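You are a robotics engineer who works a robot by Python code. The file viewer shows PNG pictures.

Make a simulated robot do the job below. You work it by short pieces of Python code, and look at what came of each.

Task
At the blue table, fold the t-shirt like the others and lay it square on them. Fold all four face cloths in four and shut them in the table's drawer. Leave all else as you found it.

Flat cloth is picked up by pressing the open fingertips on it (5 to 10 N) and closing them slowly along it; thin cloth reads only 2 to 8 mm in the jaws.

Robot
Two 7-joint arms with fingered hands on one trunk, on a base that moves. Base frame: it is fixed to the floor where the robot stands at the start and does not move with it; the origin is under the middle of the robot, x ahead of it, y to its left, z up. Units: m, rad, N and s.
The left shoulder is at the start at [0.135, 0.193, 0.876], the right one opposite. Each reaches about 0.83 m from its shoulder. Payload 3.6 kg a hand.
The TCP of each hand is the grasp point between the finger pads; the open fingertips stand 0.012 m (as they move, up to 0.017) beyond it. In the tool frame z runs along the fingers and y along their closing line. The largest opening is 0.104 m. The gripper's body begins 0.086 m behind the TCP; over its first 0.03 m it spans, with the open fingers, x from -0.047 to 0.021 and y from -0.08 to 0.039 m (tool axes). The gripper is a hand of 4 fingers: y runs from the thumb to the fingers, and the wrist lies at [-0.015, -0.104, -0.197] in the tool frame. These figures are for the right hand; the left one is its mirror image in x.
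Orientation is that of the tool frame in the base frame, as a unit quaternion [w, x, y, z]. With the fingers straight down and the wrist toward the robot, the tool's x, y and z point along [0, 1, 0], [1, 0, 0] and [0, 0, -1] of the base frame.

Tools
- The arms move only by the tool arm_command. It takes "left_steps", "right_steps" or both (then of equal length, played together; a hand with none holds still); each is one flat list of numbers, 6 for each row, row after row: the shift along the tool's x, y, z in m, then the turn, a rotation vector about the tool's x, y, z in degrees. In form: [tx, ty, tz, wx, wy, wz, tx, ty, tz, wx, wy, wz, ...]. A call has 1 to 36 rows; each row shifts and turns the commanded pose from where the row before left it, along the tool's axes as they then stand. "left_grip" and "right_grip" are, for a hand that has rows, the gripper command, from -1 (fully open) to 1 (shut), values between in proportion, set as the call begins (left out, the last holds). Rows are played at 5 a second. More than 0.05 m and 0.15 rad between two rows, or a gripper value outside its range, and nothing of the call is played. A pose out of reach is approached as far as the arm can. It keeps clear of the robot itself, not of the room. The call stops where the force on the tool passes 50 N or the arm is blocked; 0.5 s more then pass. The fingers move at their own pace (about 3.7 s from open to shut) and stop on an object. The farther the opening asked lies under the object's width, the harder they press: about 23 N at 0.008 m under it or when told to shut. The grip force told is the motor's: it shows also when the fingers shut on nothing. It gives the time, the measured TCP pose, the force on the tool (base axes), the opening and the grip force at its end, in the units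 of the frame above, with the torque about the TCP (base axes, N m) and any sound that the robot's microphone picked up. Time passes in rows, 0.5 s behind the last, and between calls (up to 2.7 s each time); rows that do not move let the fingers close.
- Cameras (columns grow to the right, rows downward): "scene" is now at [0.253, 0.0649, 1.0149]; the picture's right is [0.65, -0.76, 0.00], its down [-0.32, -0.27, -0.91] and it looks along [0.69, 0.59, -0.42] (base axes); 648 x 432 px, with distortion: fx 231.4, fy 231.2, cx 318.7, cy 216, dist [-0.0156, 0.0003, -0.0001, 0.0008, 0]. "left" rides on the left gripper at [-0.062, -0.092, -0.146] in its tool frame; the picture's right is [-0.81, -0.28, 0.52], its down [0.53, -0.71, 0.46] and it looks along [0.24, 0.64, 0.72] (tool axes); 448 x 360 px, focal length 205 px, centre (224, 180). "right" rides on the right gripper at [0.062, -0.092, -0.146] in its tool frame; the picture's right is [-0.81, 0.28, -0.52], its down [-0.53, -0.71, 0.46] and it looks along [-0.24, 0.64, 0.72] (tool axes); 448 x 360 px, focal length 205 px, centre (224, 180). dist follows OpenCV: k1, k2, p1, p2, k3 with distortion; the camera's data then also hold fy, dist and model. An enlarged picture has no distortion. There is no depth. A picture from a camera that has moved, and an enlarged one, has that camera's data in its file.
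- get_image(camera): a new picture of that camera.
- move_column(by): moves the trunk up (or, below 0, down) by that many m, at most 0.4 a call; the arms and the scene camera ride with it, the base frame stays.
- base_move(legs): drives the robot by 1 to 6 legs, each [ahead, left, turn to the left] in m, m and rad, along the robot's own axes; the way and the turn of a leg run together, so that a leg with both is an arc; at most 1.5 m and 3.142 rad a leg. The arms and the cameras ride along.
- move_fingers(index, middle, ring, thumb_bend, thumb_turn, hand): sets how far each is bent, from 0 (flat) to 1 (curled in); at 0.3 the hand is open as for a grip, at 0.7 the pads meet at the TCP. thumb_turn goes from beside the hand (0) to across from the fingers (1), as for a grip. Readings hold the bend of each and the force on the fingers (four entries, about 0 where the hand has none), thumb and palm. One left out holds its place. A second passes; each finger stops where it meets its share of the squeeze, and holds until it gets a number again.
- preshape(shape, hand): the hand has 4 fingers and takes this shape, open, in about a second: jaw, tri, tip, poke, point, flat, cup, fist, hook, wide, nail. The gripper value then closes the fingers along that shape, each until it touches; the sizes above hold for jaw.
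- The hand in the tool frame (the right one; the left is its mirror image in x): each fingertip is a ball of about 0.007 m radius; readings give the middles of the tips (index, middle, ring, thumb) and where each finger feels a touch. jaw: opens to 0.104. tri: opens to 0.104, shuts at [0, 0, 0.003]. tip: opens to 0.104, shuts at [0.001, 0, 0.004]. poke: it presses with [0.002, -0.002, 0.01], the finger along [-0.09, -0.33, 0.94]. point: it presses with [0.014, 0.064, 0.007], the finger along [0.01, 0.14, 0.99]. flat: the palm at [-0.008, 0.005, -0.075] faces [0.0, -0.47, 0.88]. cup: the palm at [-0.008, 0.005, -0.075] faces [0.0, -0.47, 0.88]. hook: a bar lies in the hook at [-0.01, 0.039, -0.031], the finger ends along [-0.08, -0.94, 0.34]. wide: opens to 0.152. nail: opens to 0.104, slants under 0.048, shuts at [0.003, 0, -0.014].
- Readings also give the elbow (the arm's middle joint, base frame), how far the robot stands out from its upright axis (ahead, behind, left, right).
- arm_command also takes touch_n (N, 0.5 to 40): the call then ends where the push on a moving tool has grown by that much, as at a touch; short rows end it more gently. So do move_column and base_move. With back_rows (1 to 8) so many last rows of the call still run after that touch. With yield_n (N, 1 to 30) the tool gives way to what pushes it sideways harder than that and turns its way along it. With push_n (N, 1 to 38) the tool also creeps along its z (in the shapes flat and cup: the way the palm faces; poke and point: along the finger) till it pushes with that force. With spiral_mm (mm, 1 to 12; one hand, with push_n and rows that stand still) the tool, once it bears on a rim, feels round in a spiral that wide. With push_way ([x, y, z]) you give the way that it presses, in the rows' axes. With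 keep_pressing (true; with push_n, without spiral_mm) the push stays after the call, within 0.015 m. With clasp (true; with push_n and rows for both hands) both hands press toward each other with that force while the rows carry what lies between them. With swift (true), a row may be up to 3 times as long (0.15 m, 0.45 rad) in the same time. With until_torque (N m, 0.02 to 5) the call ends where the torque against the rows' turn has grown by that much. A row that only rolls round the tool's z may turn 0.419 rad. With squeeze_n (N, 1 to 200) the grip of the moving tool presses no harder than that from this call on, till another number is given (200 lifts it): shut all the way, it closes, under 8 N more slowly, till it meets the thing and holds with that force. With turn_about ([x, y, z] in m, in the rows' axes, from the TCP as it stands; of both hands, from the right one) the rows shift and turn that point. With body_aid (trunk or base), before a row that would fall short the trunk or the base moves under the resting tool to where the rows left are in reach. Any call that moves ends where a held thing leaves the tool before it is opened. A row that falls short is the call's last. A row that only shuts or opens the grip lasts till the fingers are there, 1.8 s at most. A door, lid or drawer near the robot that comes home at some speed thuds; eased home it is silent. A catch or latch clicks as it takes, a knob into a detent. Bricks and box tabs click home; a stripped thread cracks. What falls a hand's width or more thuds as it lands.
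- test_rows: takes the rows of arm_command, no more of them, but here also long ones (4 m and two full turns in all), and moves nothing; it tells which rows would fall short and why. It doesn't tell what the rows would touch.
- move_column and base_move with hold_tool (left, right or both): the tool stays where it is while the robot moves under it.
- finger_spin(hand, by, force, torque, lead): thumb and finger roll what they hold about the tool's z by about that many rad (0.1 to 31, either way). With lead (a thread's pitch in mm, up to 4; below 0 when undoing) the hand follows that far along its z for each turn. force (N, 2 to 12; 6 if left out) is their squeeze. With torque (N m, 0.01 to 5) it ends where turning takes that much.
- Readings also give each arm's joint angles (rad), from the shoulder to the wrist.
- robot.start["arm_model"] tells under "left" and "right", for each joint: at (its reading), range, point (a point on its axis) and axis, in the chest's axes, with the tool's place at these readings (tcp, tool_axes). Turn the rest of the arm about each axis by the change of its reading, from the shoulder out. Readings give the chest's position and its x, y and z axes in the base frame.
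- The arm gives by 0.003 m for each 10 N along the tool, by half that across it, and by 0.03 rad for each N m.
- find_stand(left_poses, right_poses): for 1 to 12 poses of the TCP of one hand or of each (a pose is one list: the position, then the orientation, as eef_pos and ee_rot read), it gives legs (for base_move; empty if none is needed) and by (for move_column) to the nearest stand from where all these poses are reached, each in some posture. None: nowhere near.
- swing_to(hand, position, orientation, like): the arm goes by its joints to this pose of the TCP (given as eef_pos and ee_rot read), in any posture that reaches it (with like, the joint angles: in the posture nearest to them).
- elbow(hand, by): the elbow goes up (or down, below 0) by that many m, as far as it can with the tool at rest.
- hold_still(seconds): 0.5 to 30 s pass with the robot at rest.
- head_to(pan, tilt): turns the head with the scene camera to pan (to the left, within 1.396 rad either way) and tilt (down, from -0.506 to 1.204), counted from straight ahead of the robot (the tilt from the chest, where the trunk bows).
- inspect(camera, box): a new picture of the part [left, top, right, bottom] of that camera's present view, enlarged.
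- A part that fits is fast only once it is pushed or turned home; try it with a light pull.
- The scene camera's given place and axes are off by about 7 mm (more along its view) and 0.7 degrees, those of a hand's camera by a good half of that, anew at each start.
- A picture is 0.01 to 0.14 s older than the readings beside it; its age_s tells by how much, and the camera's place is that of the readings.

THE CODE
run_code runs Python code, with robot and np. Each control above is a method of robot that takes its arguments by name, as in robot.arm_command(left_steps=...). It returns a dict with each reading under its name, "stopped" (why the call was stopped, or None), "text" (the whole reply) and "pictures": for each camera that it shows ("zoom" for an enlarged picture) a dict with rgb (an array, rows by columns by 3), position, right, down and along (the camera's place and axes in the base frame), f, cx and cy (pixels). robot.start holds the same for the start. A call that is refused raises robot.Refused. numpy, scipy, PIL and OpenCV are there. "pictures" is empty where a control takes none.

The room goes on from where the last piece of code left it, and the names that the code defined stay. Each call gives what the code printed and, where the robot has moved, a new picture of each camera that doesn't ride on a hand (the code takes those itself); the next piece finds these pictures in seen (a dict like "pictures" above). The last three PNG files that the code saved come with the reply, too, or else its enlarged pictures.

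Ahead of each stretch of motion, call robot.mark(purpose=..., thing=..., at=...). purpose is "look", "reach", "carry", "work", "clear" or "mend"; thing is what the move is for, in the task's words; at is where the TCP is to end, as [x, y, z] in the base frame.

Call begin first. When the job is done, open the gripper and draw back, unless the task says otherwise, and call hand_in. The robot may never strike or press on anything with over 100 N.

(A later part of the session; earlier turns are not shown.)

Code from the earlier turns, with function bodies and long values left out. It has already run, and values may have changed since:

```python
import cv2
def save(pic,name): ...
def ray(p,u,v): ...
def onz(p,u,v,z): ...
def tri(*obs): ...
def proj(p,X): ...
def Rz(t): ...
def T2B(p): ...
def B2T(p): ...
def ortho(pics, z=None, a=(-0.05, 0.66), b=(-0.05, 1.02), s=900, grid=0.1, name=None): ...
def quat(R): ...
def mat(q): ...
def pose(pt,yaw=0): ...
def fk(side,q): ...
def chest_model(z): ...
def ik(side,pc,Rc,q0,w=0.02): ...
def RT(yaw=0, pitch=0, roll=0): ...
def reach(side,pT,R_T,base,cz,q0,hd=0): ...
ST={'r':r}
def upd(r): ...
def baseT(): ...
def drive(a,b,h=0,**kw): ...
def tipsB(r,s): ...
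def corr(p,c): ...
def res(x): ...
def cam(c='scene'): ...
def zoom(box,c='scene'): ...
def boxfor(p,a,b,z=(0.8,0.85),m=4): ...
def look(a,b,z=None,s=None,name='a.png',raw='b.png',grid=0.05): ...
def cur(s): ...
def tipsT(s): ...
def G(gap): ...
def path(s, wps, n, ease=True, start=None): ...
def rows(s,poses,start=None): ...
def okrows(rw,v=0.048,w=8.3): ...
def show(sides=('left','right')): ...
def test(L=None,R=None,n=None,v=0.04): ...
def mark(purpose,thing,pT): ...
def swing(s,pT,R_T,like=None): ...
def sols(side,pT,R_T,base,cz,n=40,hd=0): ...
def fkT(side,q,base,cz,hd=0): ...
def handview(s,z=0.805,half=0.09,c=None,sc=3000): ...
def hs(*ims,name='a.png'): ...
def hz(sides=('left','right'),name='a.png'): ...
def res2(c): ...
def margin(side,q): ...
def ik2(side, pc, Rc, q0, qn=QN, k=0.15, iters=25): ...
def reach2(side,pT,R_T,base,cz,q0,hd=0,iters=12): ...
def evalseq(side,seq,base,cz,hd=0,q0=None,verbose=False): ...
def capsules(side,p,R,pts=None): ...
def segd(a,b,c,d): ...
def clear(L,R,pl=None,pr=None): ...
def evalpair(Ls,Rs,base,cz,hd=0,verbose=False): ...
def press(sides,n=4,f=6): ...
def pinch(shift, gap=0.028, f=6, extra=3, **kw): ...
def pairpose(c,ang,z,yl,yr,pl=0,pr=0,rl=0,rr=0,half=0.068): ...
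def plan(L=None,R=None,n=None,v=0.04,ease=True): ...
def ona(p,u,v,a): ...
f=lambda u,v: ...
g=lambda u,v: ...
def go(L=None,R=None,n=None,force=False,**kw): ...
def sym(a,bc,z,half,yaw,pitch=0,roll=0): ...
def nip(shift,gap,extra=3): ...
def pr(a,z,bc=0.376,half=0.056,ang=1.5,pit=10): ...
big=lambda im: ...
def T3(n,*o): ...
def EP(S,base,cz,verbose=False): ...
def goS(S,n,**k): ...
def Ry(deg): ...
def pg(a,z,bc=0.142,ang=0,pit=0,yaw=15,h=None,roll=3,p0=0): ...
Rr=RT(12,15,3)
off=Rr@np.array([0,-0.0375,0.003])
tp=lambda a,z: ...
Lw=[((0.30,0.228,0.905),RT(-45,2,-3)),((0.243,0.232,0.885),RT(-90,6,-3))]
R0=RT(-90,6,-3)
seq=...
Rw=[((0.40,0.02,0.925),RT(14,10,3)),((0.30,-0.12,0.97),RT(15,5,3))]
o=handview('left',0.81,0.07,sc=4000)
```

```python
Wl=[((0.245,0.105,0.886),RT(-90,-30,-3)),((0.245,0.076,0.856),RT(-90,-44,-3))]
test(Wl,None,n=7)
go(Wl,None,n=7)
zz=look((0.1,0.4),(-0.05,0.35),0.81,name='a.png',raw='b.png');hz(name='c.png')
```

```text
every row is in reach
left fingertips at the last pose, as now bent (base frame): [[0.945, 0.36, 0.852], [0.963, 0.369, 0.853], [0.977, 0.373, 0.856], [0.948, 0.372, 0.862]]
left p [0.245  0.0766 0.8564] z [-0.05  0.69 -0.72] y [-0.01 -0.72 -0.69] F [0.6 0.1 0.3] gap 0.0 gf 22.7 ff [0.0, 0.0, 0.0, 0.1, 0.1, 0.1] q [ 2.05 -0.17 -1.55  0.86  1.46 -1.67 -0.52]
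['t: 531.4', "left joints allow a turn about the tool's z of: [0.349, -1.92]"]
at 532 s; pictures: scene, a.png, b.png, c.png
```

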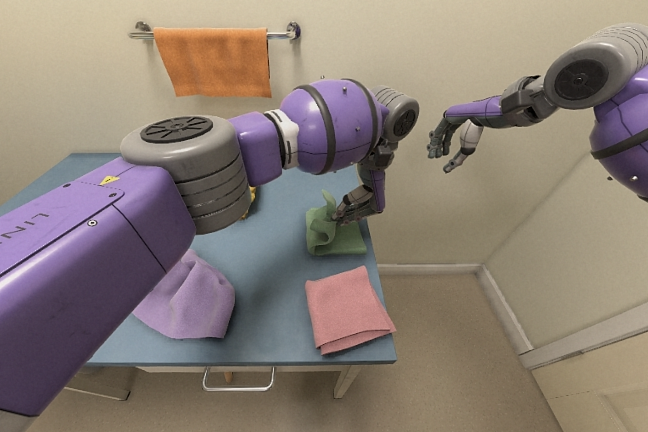

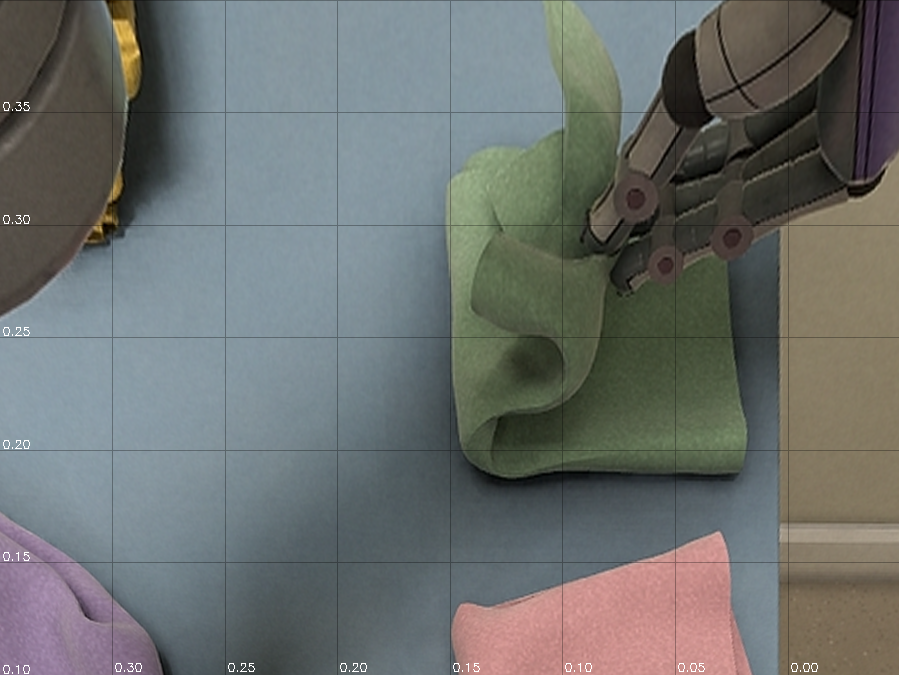

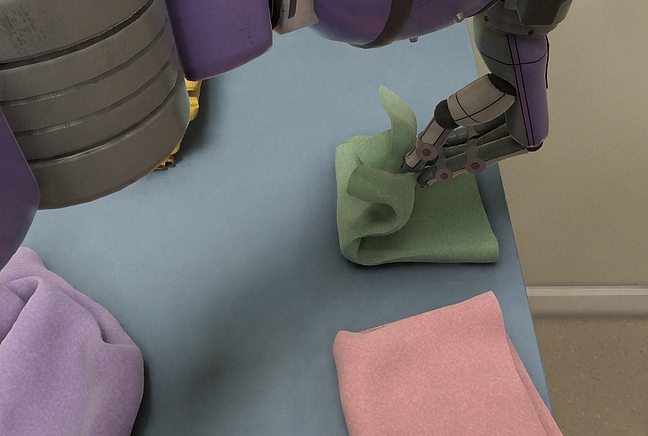

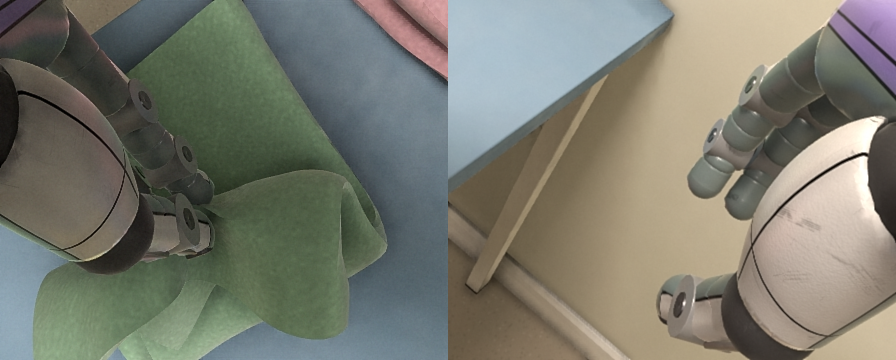

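```python
zs=zoom([295,180,380,265]);save(zs,'b.png')
zl=zoom([130,170,330,330],'left');zr=zoom([0,40,150,200],'right')
hs(big(zl['rgb']),big(zr['rgb']),name='a.png')
pl=cam('left');pr_=cam('right');hs(big(pl['rgb']),big(pr_['rgb']),name='c.png')
```

```text
at 532 s; pictures: b.png, a.png, c.png
```

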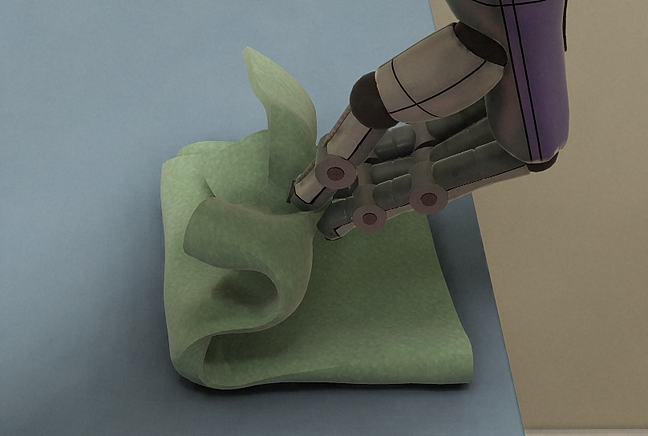

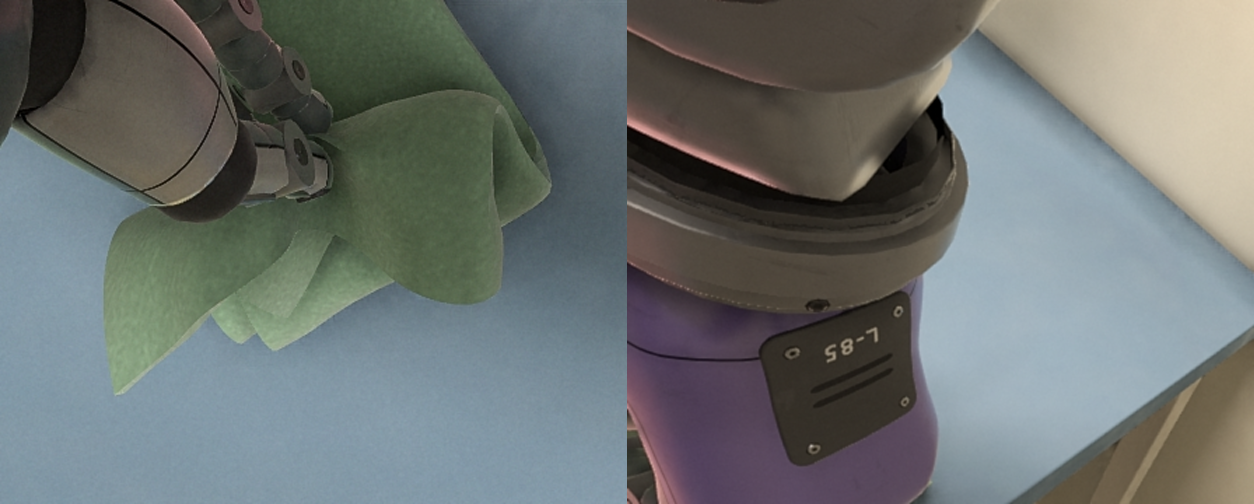

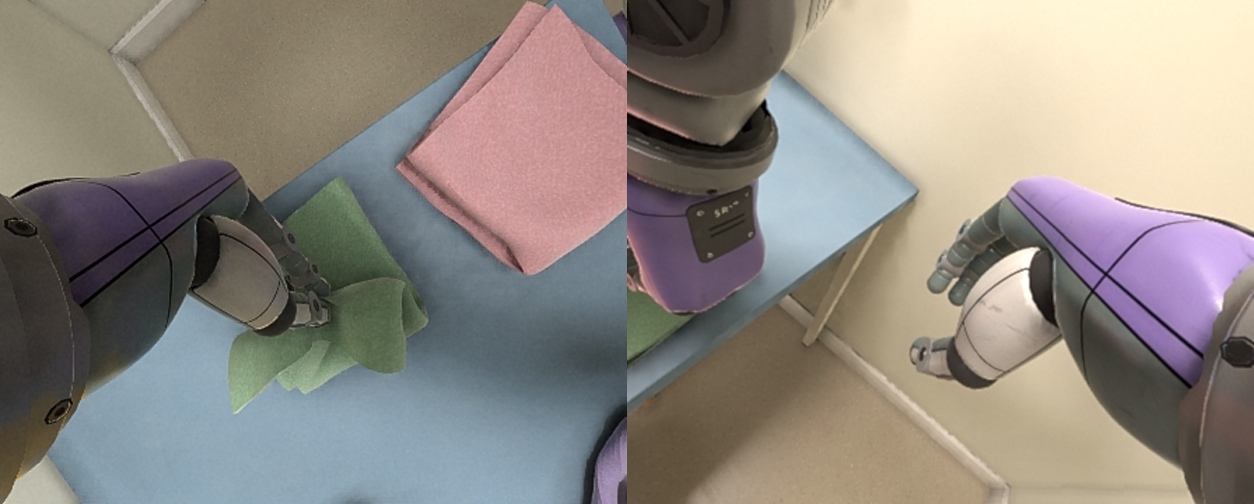

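```python
Wl=[((0.245,0.071,0.857),RT(-90,-54,-3))]
test(Wl,None,n=3)
go(Wl,None,n=3,quiet=True)
mark('clear','green face cloth',(0.245,0.0,0.89))
go([((0.245,0.052,0.858),RT(-90,-44,-3)),((0.245,0.02,0.857),RT(-90,-30,-3)),((0.245,-0.005,0.862),RT(-90,-20,-3)),((0.245,-0.01,0.895),RT(-85,-12,-3))],None,n=10,lg=G(0.035),ease=False)
zz=look((0.1,0.4),(-0.05,0.35),0.82,name='a.png',raw='b.png')
pl=cam('left');pr_=cam('right');hs(big(pl['rgb']),big(pr_['rgb']),name='c.png')
```

```text
every row is in reach
left fingertips at the last pose, as now bent (base frame): [[0.947, 0.356, 0.854], [0.965, 0.365, 0.855], [0.979, 0.369, 0.857], [0.95, 0.366, 0.864]]
left p [ 0.2449 -0.0105  0.8955] z [-0.07  0.2  -0.98] y [ 0.08 -0.97 -0.21] F [ 0.5  0.2 -0.2] gap 0.0355 gf 0.0 ff [0.1, 0.0, 0.1, 0.0, 0.0, 0.1] q [ 2.06 -0.02 -1.42  1.08  1.65 -1.28 -0.4 ]
['t: 535.2', "left joints allow a turn about the tool's z of: [0.524, -1.571]"]
at 535 s; pictures: scene, a.png, b.png, c.png
```

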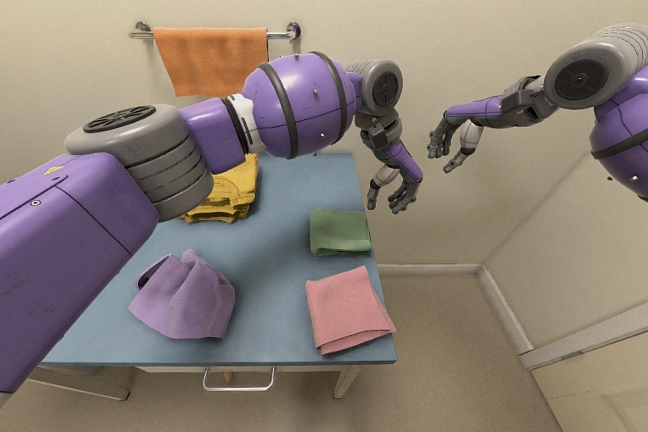

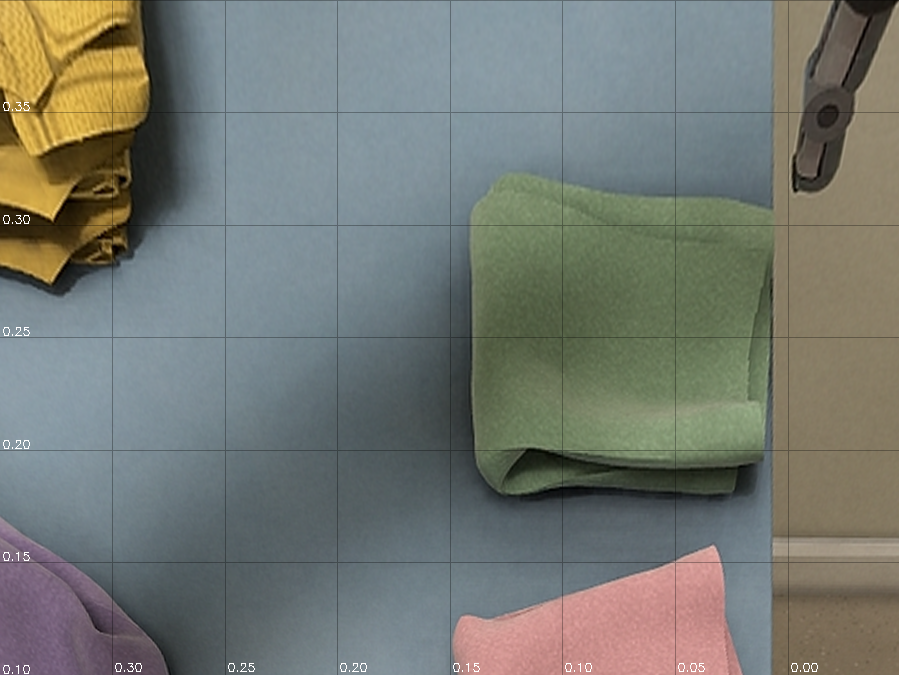

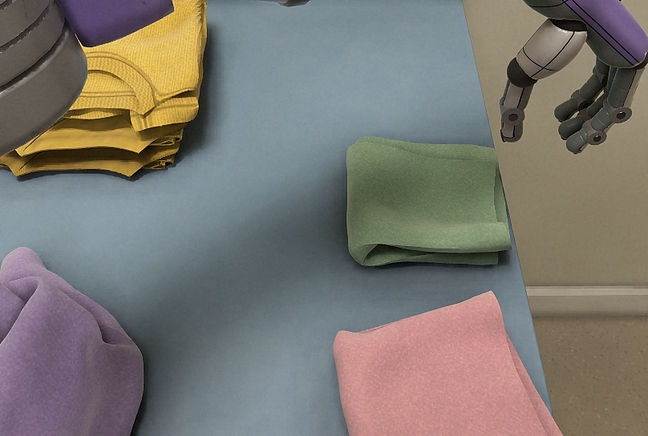

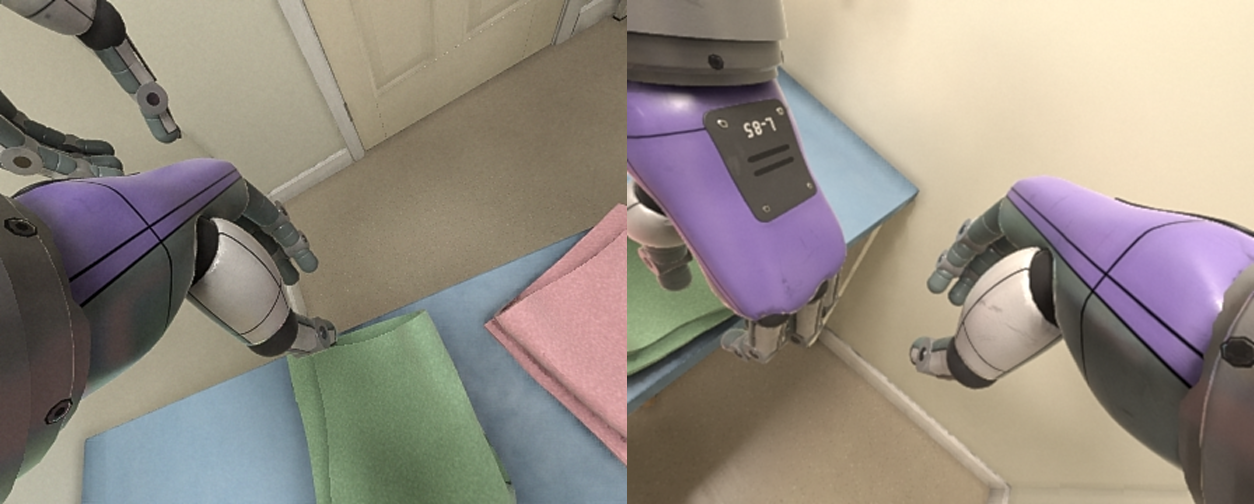

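```python
PP1=zoom([118,238,248,348]);save({'rgb':cv2.resize(PP1['rgb'],None,fx=1.6,fy=1.6,interpolation=cv2.INTER_CUBIC)},'a.png')
```

```text
at 535 s; pictures: a.png
```

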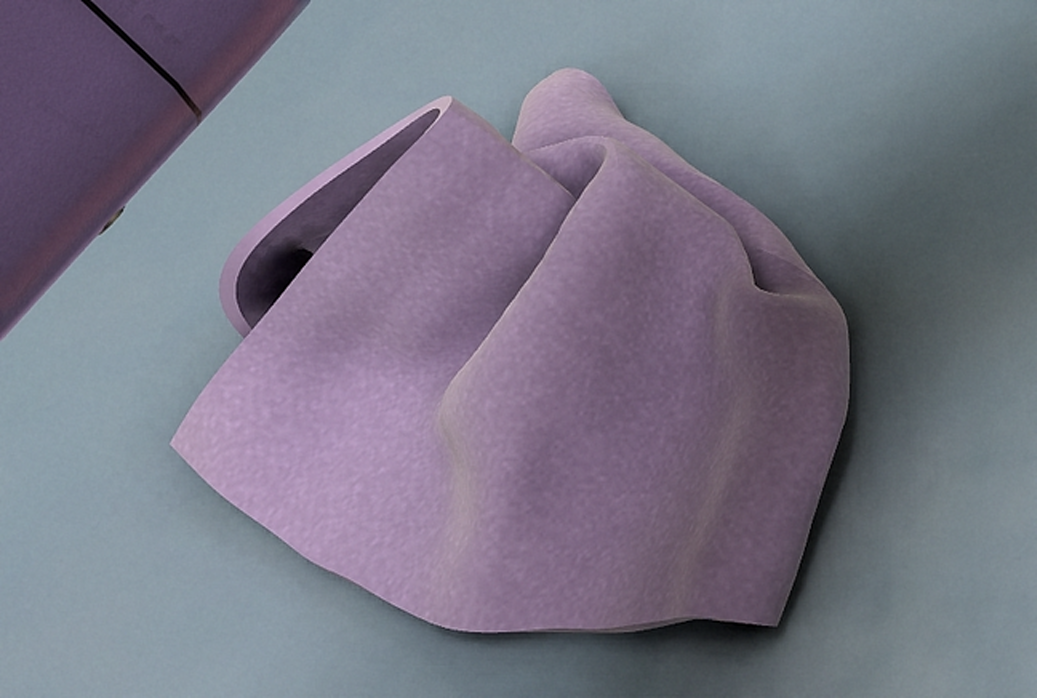

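```python
mark('reach','purple face cloth',(0.08,0.39,0.9))
drive(-0.46,0.41)
Lw=[((0.06,0.36,0.95),RT(-58,0,-3)),((0.05,0.50,0.93),RT(-35,10,-3))]
Rw=[((0.09,0.19,0.96),RT(15,8,3)),((0.03,0.27,0.925),RT(20,15,3))]
go(Lw,Rw,n=12,lg=G(0.03))
p=cam();PP2=zoom(boxfor(p,(0.02,0.22),(0.26,0.48),z=(0.8,0.87)));save({'rgb':cv2.resize(PP2['rgb'],None,fx=1.6,fy=1.6,interpolation=cv2.INTER_CUBIC)},'a.png')
pl=cam('left');pr_=cam('right');hs(big(pl['rgb']),big(pr_['rgb']),name='c.png')
```

```text
base [-0.4601  0.4087 -0.0046]
left p [0.0497 0.5    0.9299] z [ 0.11 -0.15 -0.98] y [ 0.8  -0.57  0.18] F [0.4 0.1 0. ] gap 0.029 gf 0.1 ff [0.1, 0.1, 0.0, 0.0, 0.1, 0.0] q [ 1.94  1.01 -1.35  2.17  1.09 -0.96  0.67]
right p [0.0297 0.2701 0.925 ] z [ 0.22  0.13 -0.97] y [0.91 0.33 0.26] F [ 0.1  0.4 -0.4] gap 0.0287 gf 0.1 ff [0.0, 0.1, 0.0, 0.1, 0.1, 0.1] q [ 1.49  1.09 -0.91  2.38  0.78 -1.16  0.88]
['t: 541.2', "left joints allow a turn about the tool's z of: [3.491, -2.269]", "right joints allow a turn about the tool's z of: [1.92, -3.84]"]
at 541 s; pictures: scene, a.png, c.png
```

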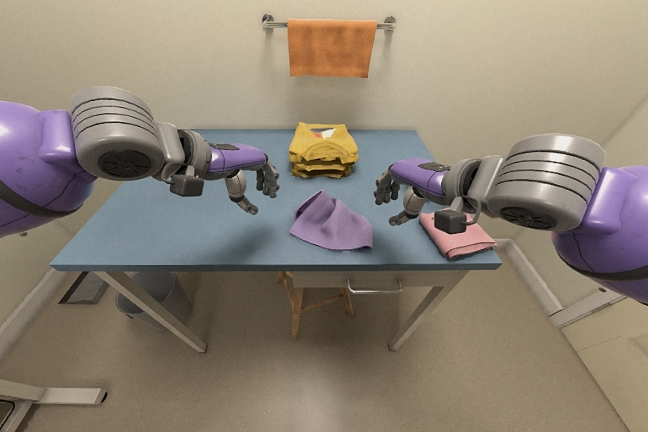

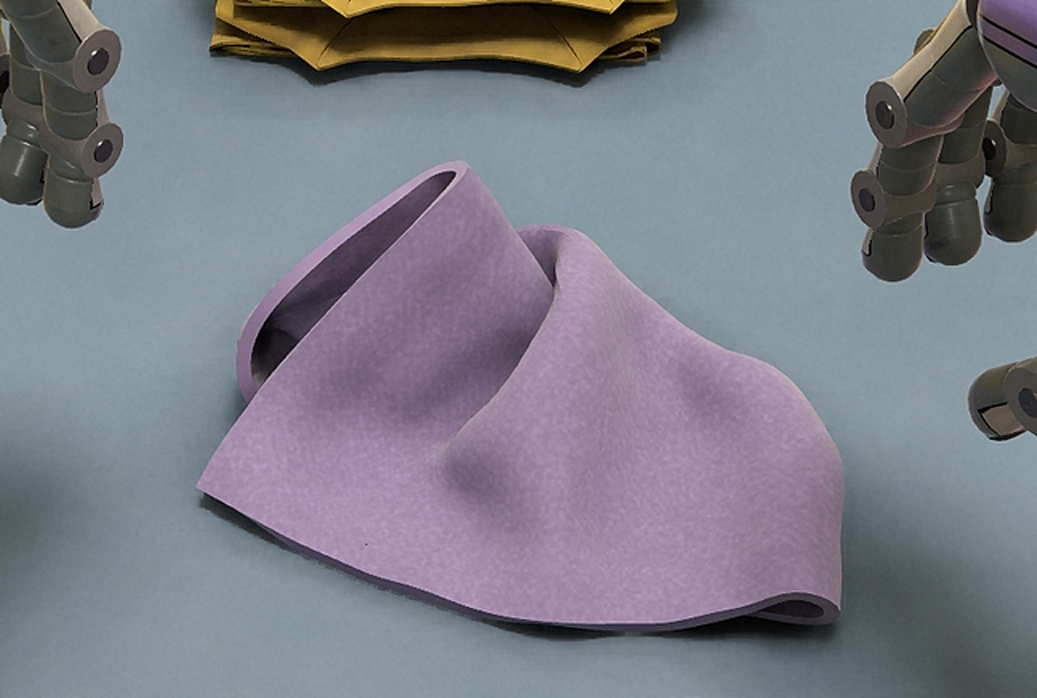

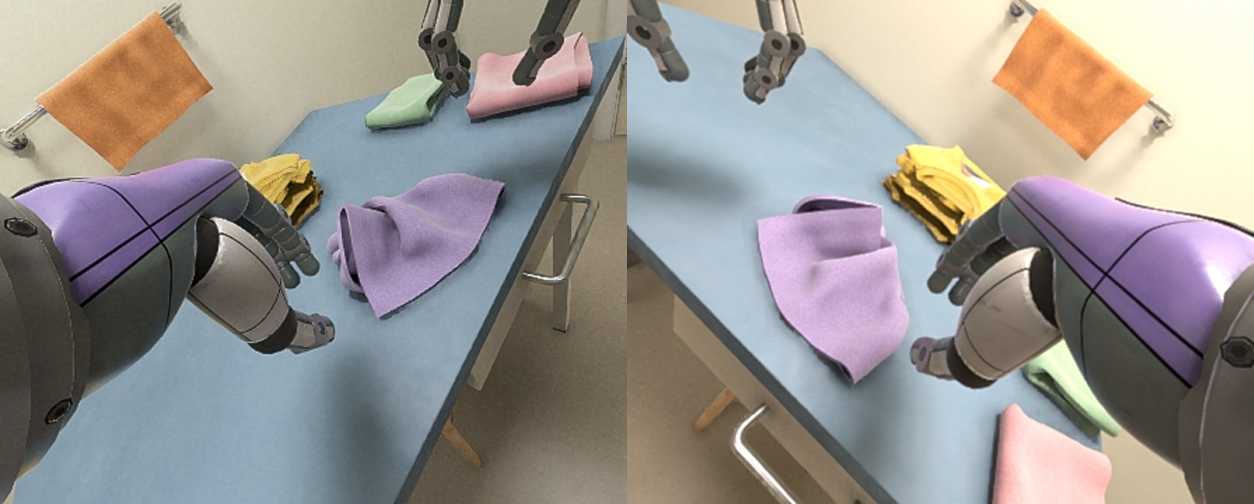

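```python
zl=zoom([228,115,368,235],'left');zr=zoom([80,135,210,280],'right')
hs(big(zl['rgb']),big(zr['rgb']),name='a.png')
```

```text
at 541 s; pictures: a.png
```

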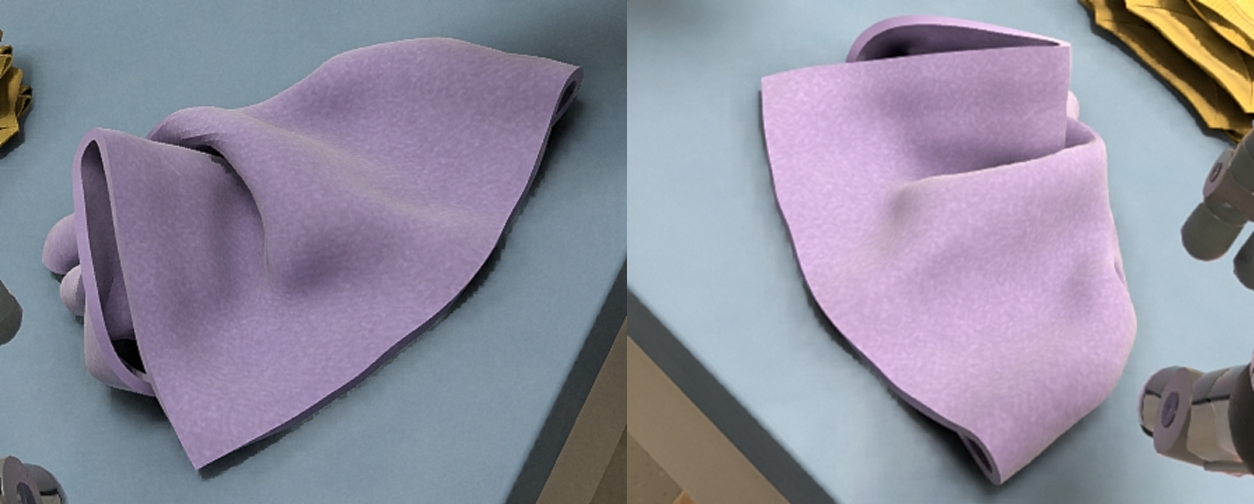

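```python
h=lambda u,v:(u/1.6,v/1.6)
T3('A',(PP2,*h(197,487)),(zl,*f(198,468)),(zr,*g(762,77)))
T3('rfold',(PP2,*h(838,606)),(zl,*f(580,68)),(zr,*g(1002,478)),(PP1,*h(780,622)))
T3('peak',(PP2,*h(465,163)),(zl,*f(103,130)),(zr,*g(1070,45)),(PP1,*h(450,98)))
T3('ridge0',(PP2,*h(440,462)),(zl,*f(272,280)),(zr,*g(905,190)))
# plane sweep
from scipy.ndimage import gaussian_filter as gf_
def sweep(pics,a,b,zs,s=1500,w=6):
    best=None;sc=[]
    for z in zs:
        ims=[]
        for p in pics:
            o=ortho([p],z=z,a=a,b=b,s=s,grid=10).astype(float).mean(2)
            o=gf_(o,0.8)-gf_(o,4);o/=np.sqrt(gf_(o*o,w))+1e-3;ims.append(o)
        c=sum(gf_(ims[i]*ims[j],w) for i in range(len(ims)) for j in range(i))
        sc.append(c)
    sc=np.array(sc);return np.array(zs)[sc.argmax(0)],sc.max(0)
Z,C=sweep([PP2,zl,zr,PP1],(0.02,0.2),(0.26,0.48),np.arange(0.80,0.875,0.002))
for a in np.arange(0.16,0.03,-0.01):
    print('%.2f'%a,' '.join('%3d'%((Z[int((0.2-a)*1500),int((0.48-b)*1500)]-0.799)*1000) if C[int((0.2-a)*1500),int((0.48-b)*1500)]>1.2 else '  .' for b in np.arange(0.47,0.265,-0.01)))
print('    ',' '.join('%3d'%round(b*100) for b in np.arange(0.47,0.265,-0.01)))
```

```text
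A [0.076 0.461 0.812] [0.0003, 0.0023, 0.0025]
rfold [0.028 0.279 0.816] [0.0018, 0.0032, 0.0033, 0.0019]
peak [0.143 0.381 0.88 ] [0.0008, 0.0022, 0.0023, 0.0031]
ridge0 [0.086 0.388 0.814] [0.0018, 0.0054, 0.004]
0.16   .   .   .   .   .   .   .   .   .   .   .   .   .   .   .   .  75   .   .   .  45
0.15   .   .   .   .   .   .   .  69  71   .   .   .   .   .   .   .   .   .   .   .   .
0.14   .   .   .   .   .  61  65  69  73   .   .  49  49   .   .   .   .   .   .   .   .
0.13   .   .   .  25  57  61  63  67  47   .   .  49  51   .  39  37  27   .   .   .   .
0.12   .  23   .  51  55  49  57   .  59  47   .  49  51   .   .  39   .   .  63   .   .
0.11   .   .  21  31  39  21  31  25  39   .  41  45   .   .   .   .   .   .   .   .   .
0.10   .   .  23  29   .  29   .  19   .   .  39  43   .   .   .   .   .   .  39   .   .
0.09   .  17  21   .   .   .   .   .   9  25   .   .   .   .   .   .   .   .   .   .  19
0.08   .  15   .   .   .   .   .   .  13  17   .  59   .   .   .   .   .   .   .  31  19
0.07   .   .   .   .   .   .   .   .   .  19   .  59   .   .   .   .   .   .   .   .  19
0.06   .   .   .   .   .   .   .   .   .   .   .   .  31   .   .   .   .   .   .   .  23
0.05   .   .   .   .   .   .   .   .   .   .   .   .   .   .   .   .   .   .   .  15  15
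0.04   .   .  55   .   .   .   .   .   .   .   .   .   .   .   .   .   .   .  55  13   .
      47  46  45  44  43  42  41  40  39  38  37  36  35  34  33  32  31  30  29  28  27
at 541 s; pictures: none, as the robot has not moved
```

```python
o1=ortho([zl],z=0.808,a=(0.0,0.16),b=(0.32,0.5),s=3200,grid=0.02)
o2=ortho([PP2],z=0.808,a=(0.0,0.16),b=(0.32,0.5),s=3200,grid=0.02)
hs(o1,o2,name='a.png')
```

```text
at 541 s; pictures: a.png
```

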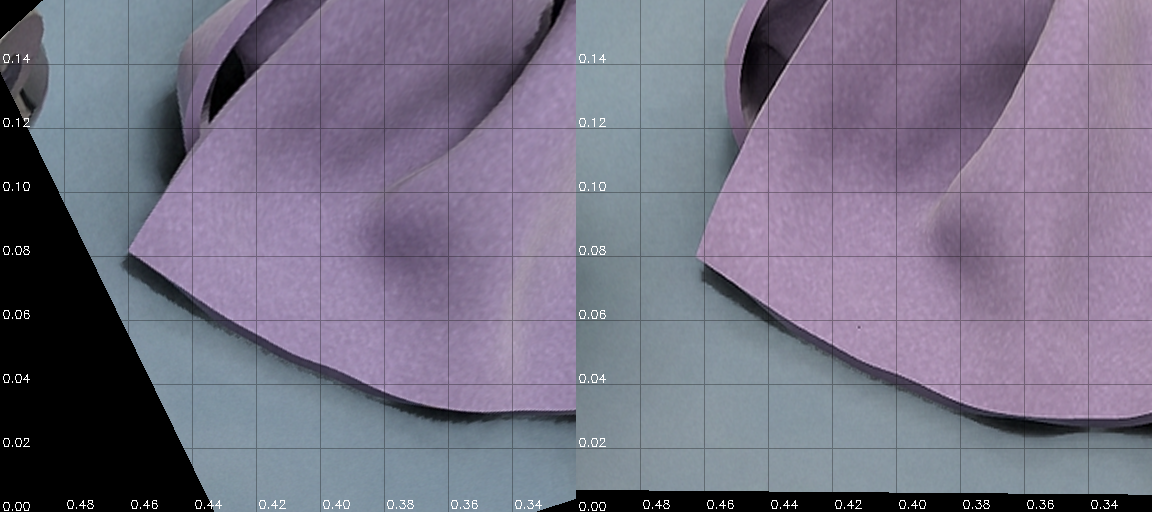

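```python
mark('reach','purple face cloth',(0.0746,0.43,0.815))
R0=RT(-112,6,-3)
Lw=[((0.07,0.455,0.895),RT(-85,8,-3)),((0.0746,0.433,0.852),RT(-110,6,-3)),((0.0746,0.43,0.822),R0)]
test(Lw,None,n=15)
go(Lw,None,n=15)
o=handview('left',0.808,0.07,sc=4000);save({'rgb':o},'a.png')
```

```text
every row is in reach
left fingertips at the last pose, as now bent (base frame): [[0.651, 0.596, 0.821], [0.668, 0.597, 0.82], [0.685, 0.598, 0.823], [0.655, 0.641, 0.817]]
left p [0.0749 0.4298 0.822 ] z [-0.09 -0.07 -0.99] y [-0.37 -0.92  0.1 ] F [ 0.4 -0.1  0.4] gap 0.029 gf 0.0 ff [0.1, 0.0, 0.0, 0.1, 0.0, 0.0] q [ 1.82  0.4  -1.32  1.13  1.99 -1.39 -1.32]
['t: 544.8', "left joints allow a turn about the tool's z of: [0.873, -4.363]"]
at 545 s; pictures: scene, a.png
```

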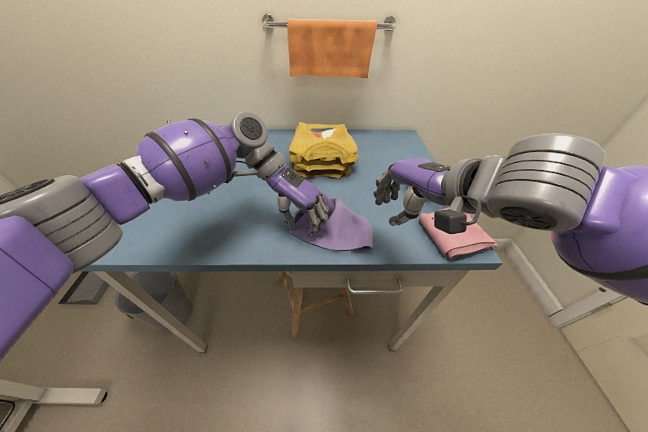

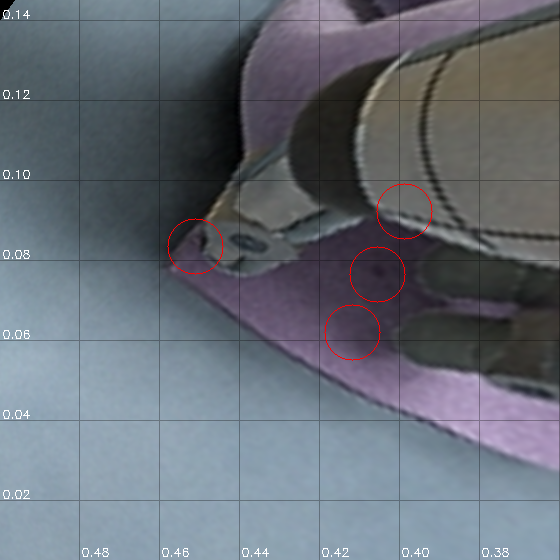

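```python
go([((0.072,0.427,0.819),R0)],None,n=1,quiet=True)
press(['left'],5,7)
pinch({'left':1},gap=0.03,f=7)
mark('carry','purple face cloth',(0.14,0.5,1.15))
go([((0.068,0.415,0.85),RT(-110,4,-3)),((0.09,0.43,0.96),RT(-100,4,-3))],None,n=7)
p=cam();z1=zoom([240,130,400,270]);save(z1,'b.png')
pl=cam('left');pr_=cam('right');hs(big(pl['rgb']),big(pr_['rgb']),name='c.png')
```

```text
left p [0.0723 0.4274 0.8158] z [-0.08 -0.07 -0.99] y [-0.37 -0.92  0.1 ] F [0.9 1.3 6.4] gap 0.0296 gf 0.0 ff [0.0, 0.1, 0.0, 0.1, 0.1, 0.1] q [ 1.8   0.4  -1.32  1.14  1.98 -1.38 -1.32]
['t: 547.0', "left joints allow a turn about the tool's z of: [0.873, -4.189]"]
left p [0.0661 0.4129 0.8156] z [-0.09 -0.08 -0.99] y [-0.37 -0.92  0.1 ] F [0.3 1.5 5.2] gap 0.0 gf 22.7 ff [0.0, 0.1, 0.0, 0.0, 0.0, 0.0] q [ 1.8   0.39 -1.32  1.16  1.97 -1.36 -1.28]
['t: 549.0', "left joints allow a turn about the tool's z of: [1.047, -4.189]"]
left p [0.0894 0.4307 0.9574] z [-0.06 -0.06 -1.  ] y [-0.17 -0.98  0.07] F [0.4 0.2 0.1] gap 0.0 gf 22.1 ff [0.0, 0.1, 0.0, 0.0, 0.0, 0.0] q [ 2.03  0.47 -1.24  1.26  2.   -1.43 -0.94]
['t: 550.8', "left joints allow a turn about the tool's z of: [0.873, -3.84]"]
at 551 s; pictures: scene, b.png, c.png
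```

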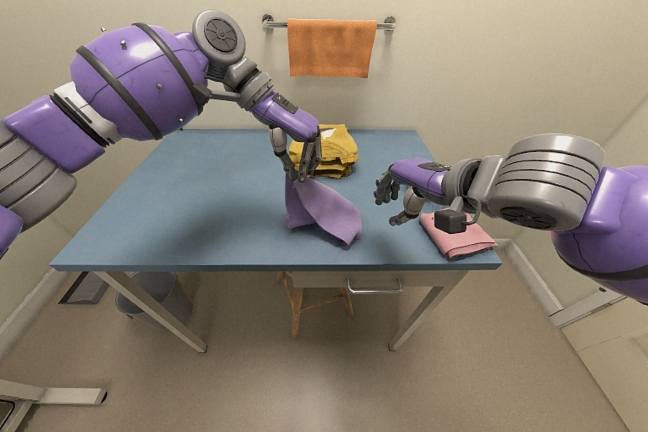

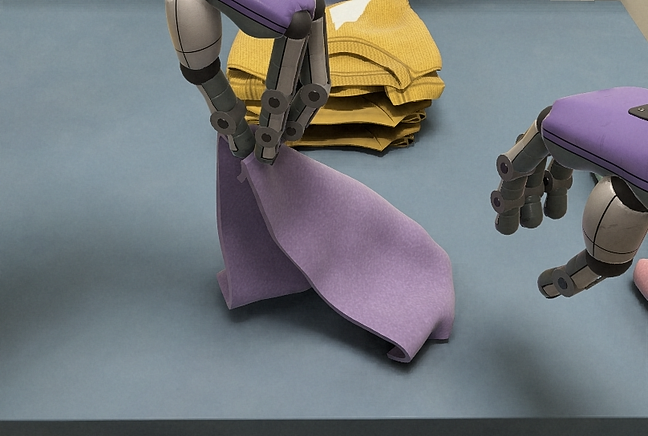

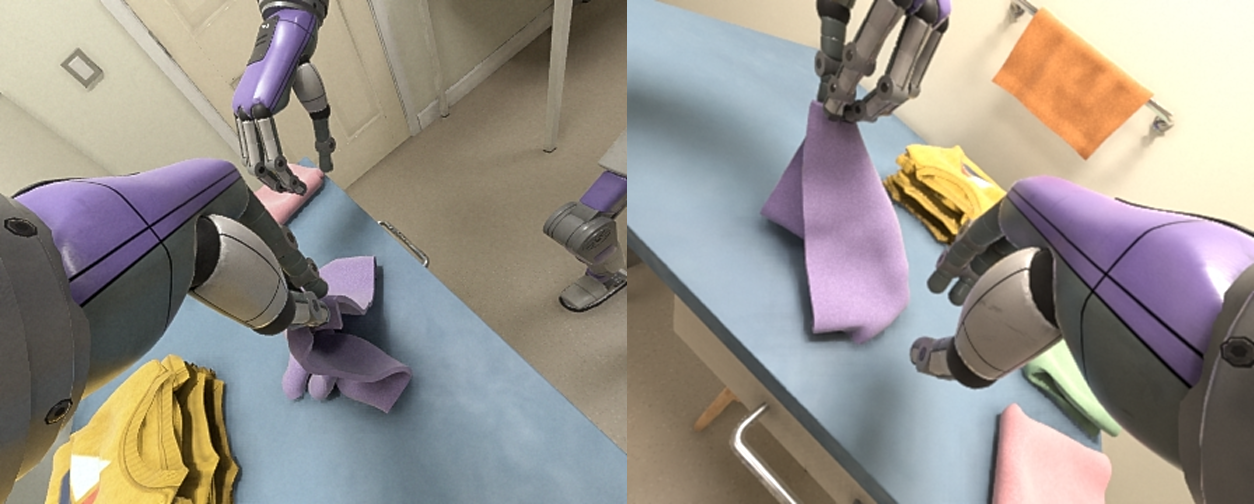

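```python
Lw=[((0.11,0.45,1.06),RT(-92,6,-3)),((0.13,0.50,1.135),RT(-85,10,-3))]
print(evalseq('left',[(np.array(p),R) for p,R in Lw],tuple(baseT()[:2]),1.116,q0=ST['r']['left_joint angles'],verbose=True)[0])
test(Lw,None,n=8)
go(Lw,None,n=8)
p=cam();z1=zoom([200,70,400,260]);save(z1,'b.png')
pl=cam('left');pr_=cam('right');hs(big(pl['rgb']),big(pr_['rgb']),name='c.png')
```

```text
left [0.11 0.45 1.06] m 0.48 [ 2.15  0.46 -1.16  1.15  2.04 -1.52 -0.8 ] el [-0.09  0.72  1.13] wr [0.14 0.57 1.24]
   left [0.13 0.5  1.14] m 0.39 [ 2.28  0.48 -1.11  0.96  2.08 -1.62 -0.8 ] el [-0.09  0.72  1.17] wr [0.14 0.64 1.31]
0.3855039961913804
every row is in reach
left fingertips at the last pose, as now bent (base frame): [[0.675, 0.698, 1.131], [0.69, 0.706, 1.131], [0.704, 0.718, 1.133], [0.674, 0.714, 1.128]]
left p [0.1304 0.5    1.1348] z [-0.03 -0.18 -0.98] y [ 0.08 -0.98  0.17] F [ 0.3  0.1 -0.2] gap 0.0 gf 23.2 ff [0.1, 0.0, 0.0, 0.1, 0.0, 0.0] q [ 2.33  0.47 -1.12  0.92  2.09 -1.63 -0.82]
['t: 553.7', "left joints allow a turn about the tool's z of: [0.349, -3.142]"]
at 554 s; pictures: scene, b.png, c.png
```

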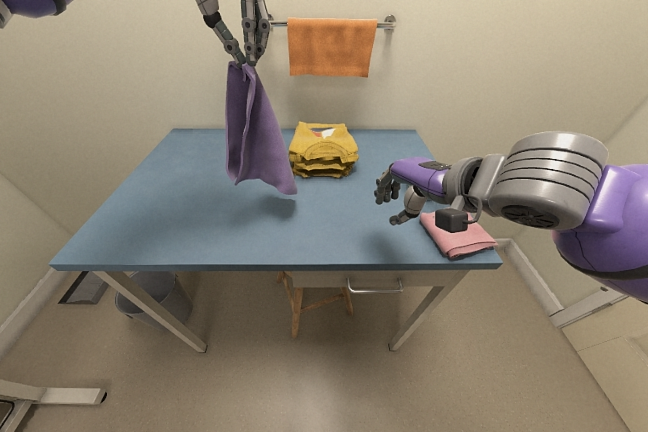

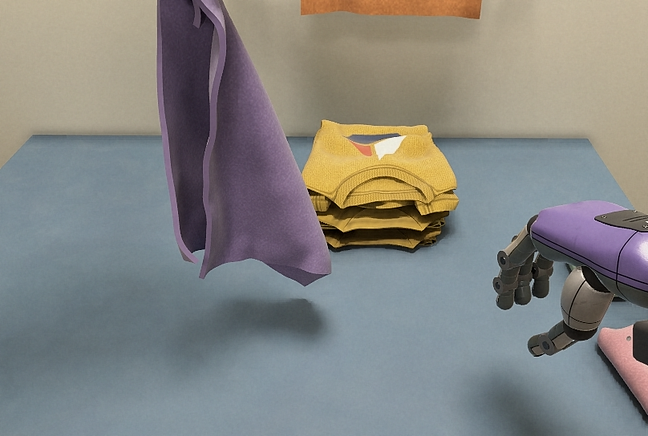

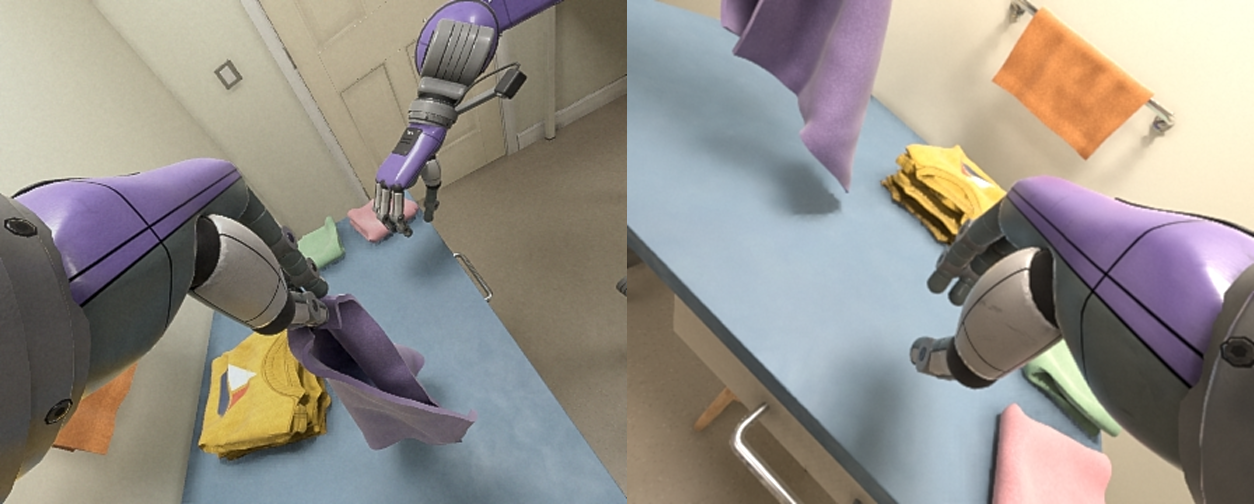

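```python
zs=zoom([205,55,315,205]);save({'rgb':cv2.resize(zs['rgb'],None,fx=1.6,fy=1.6,interpolation=cv2.INTER_CUBIC)},'b.png')
zl=zoom([195,195,350,330],'left');zr=zoom([45,0,200,145],'right')
hs(big(zl['rgb']),big(zr['rgb']),name='a.png')
```

```text
at 558 s; pictures: b.png, a.png
```

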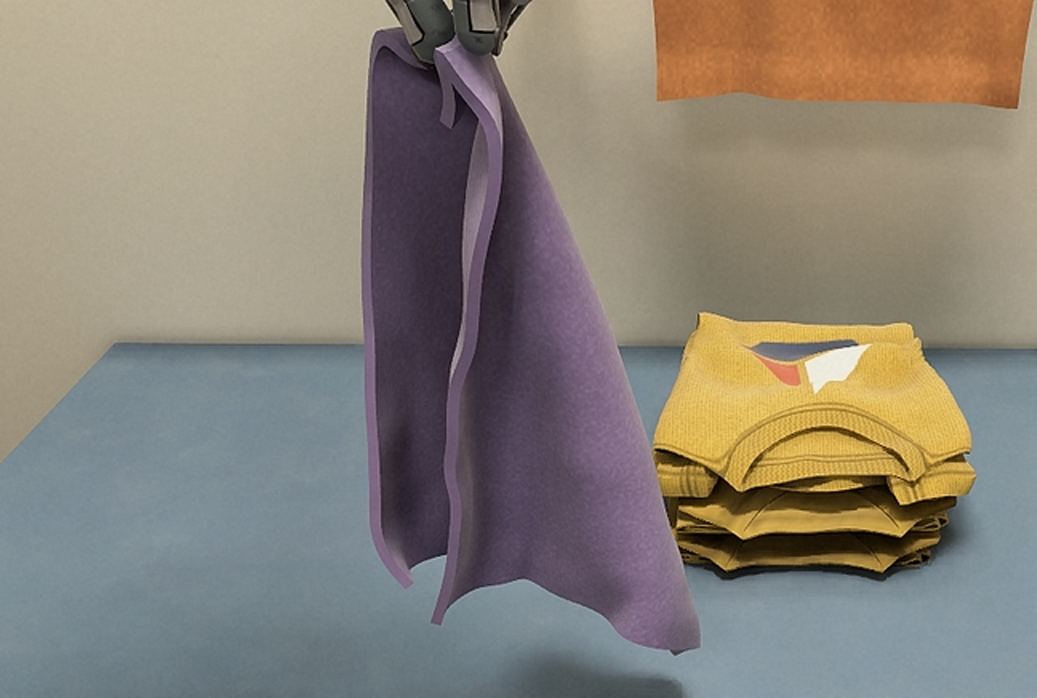

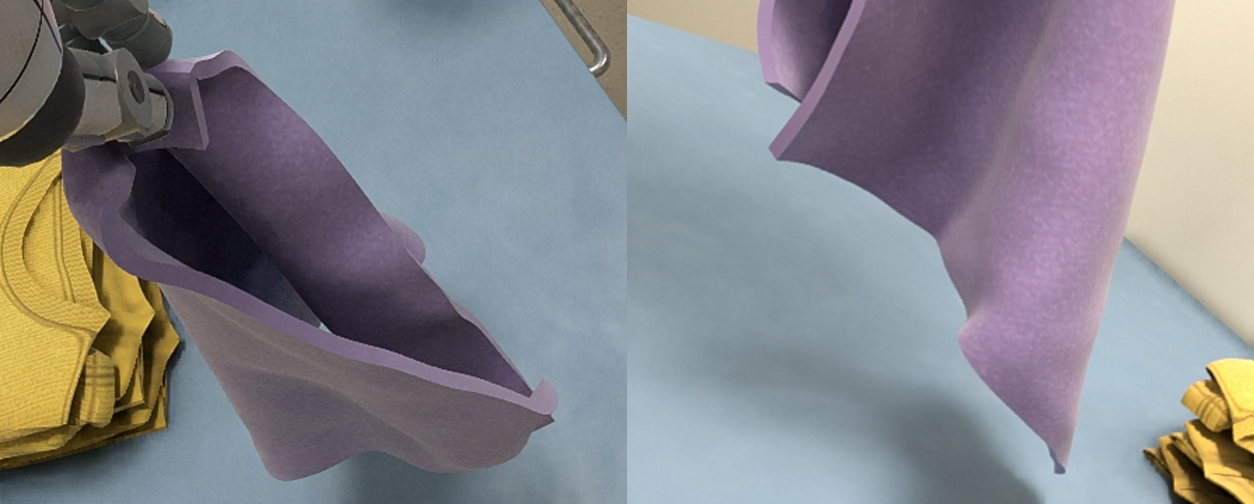

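```python
B_=T3('B',(zs,*h(436,622)),(zr,*g(774,152)))
D_=T3('D',(zs,*h(408,585)),(zr,*g(800,100)))
T3('D bend',(zs,*h(378,540)),(zr,*g(770,78)),(zl,*f(548,405)))
T3('C',(zs,*h(678,654)),(zr,*g(1060,470)))
T3('BC1',(zs,*h(526,579)),(zr,*g(938,238)))
T3('BC2',(zs,*h(615,634)),(zr,*g(961,340)))
T3('A',(zs,*h(447,125)),(zl,*f(207,147)))
# edge AB: match by ray distance
def edge3(p1,pts1,p2,pts2):
    P2=np.array(pts2,float);t=np.linspace(0,len(P2)-1,200);Q=np.c_[np.interp(t,range(len(P2)),P2[:,0]),np.interp(t,range(len(P2)),P2[:,1])]
    for u in pts1:
        c=[tri((p1,*u),(p2,*q)) for q in Q];i=int(np.argmin([e[0] for x,e in c]));print('  ',B2T(c[i][0]).round(3),c[i][1],i)
print('AB');edge3(zr,[g(774,152),g(805,105),g(832,55),g(858,5)],zs,[h(*q) for q in [(497,125),(490,200),(475,280),(467,350),(455,390),(450,470),(456,520),(447,580),(436,622)]])
print('AD');edge3(zl,[f(130,262),f(250,310),f(400,362),f(480,388),f(545,405)],zs,[h(*q) for q in [(376,45),(368,150),(367,300),(372,400),(375,520),(385,555),(408,585)]])
```

```text
B [0.091 0.547 0.921] [0.0029, 0.0029]
D [0.104 0.559 0.934] [0.0005, 0.0005]
D bend [0.089 0.551 0.955] [0.015, 0.0133, 0.007]
C [0.181 0.454 0.832] [0.0023, 0.0023]
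BC1 [0.136 0.517 0.913] [0.0009, 0.0009]
BC2 [0.118 0.476 0.896] [0.0004, 0.0004]
A [0.126 0.508 1.106] [0.0012, 0.0012]
AB
   [0.091 0.547 0.921] [0.0029, 0.0029] 199
   [0.091 0.54  0.94 ] [0.0, 0.0] 182
   [0.092 0.533 0.96 ] [0.0, 0.0] 163
   [0.094 0.528 0.978] [0.0001, 0.0001] 146
AD
   [0.145 0.534 1.119] [0.0, 0.0] 5
   [0.131 0.541 1.091] [0.0002, 0.0002] 37
   [0.111 0.547 1.047] [0.0, 0.0] 73
   [0.098 0.55  1.018] [0.0001, 0.0001] 103
   [0.087 0.553 0.995] [0.0001, 0.0001] 123
at 558 s; pictures: none, as the robot has not moved
```

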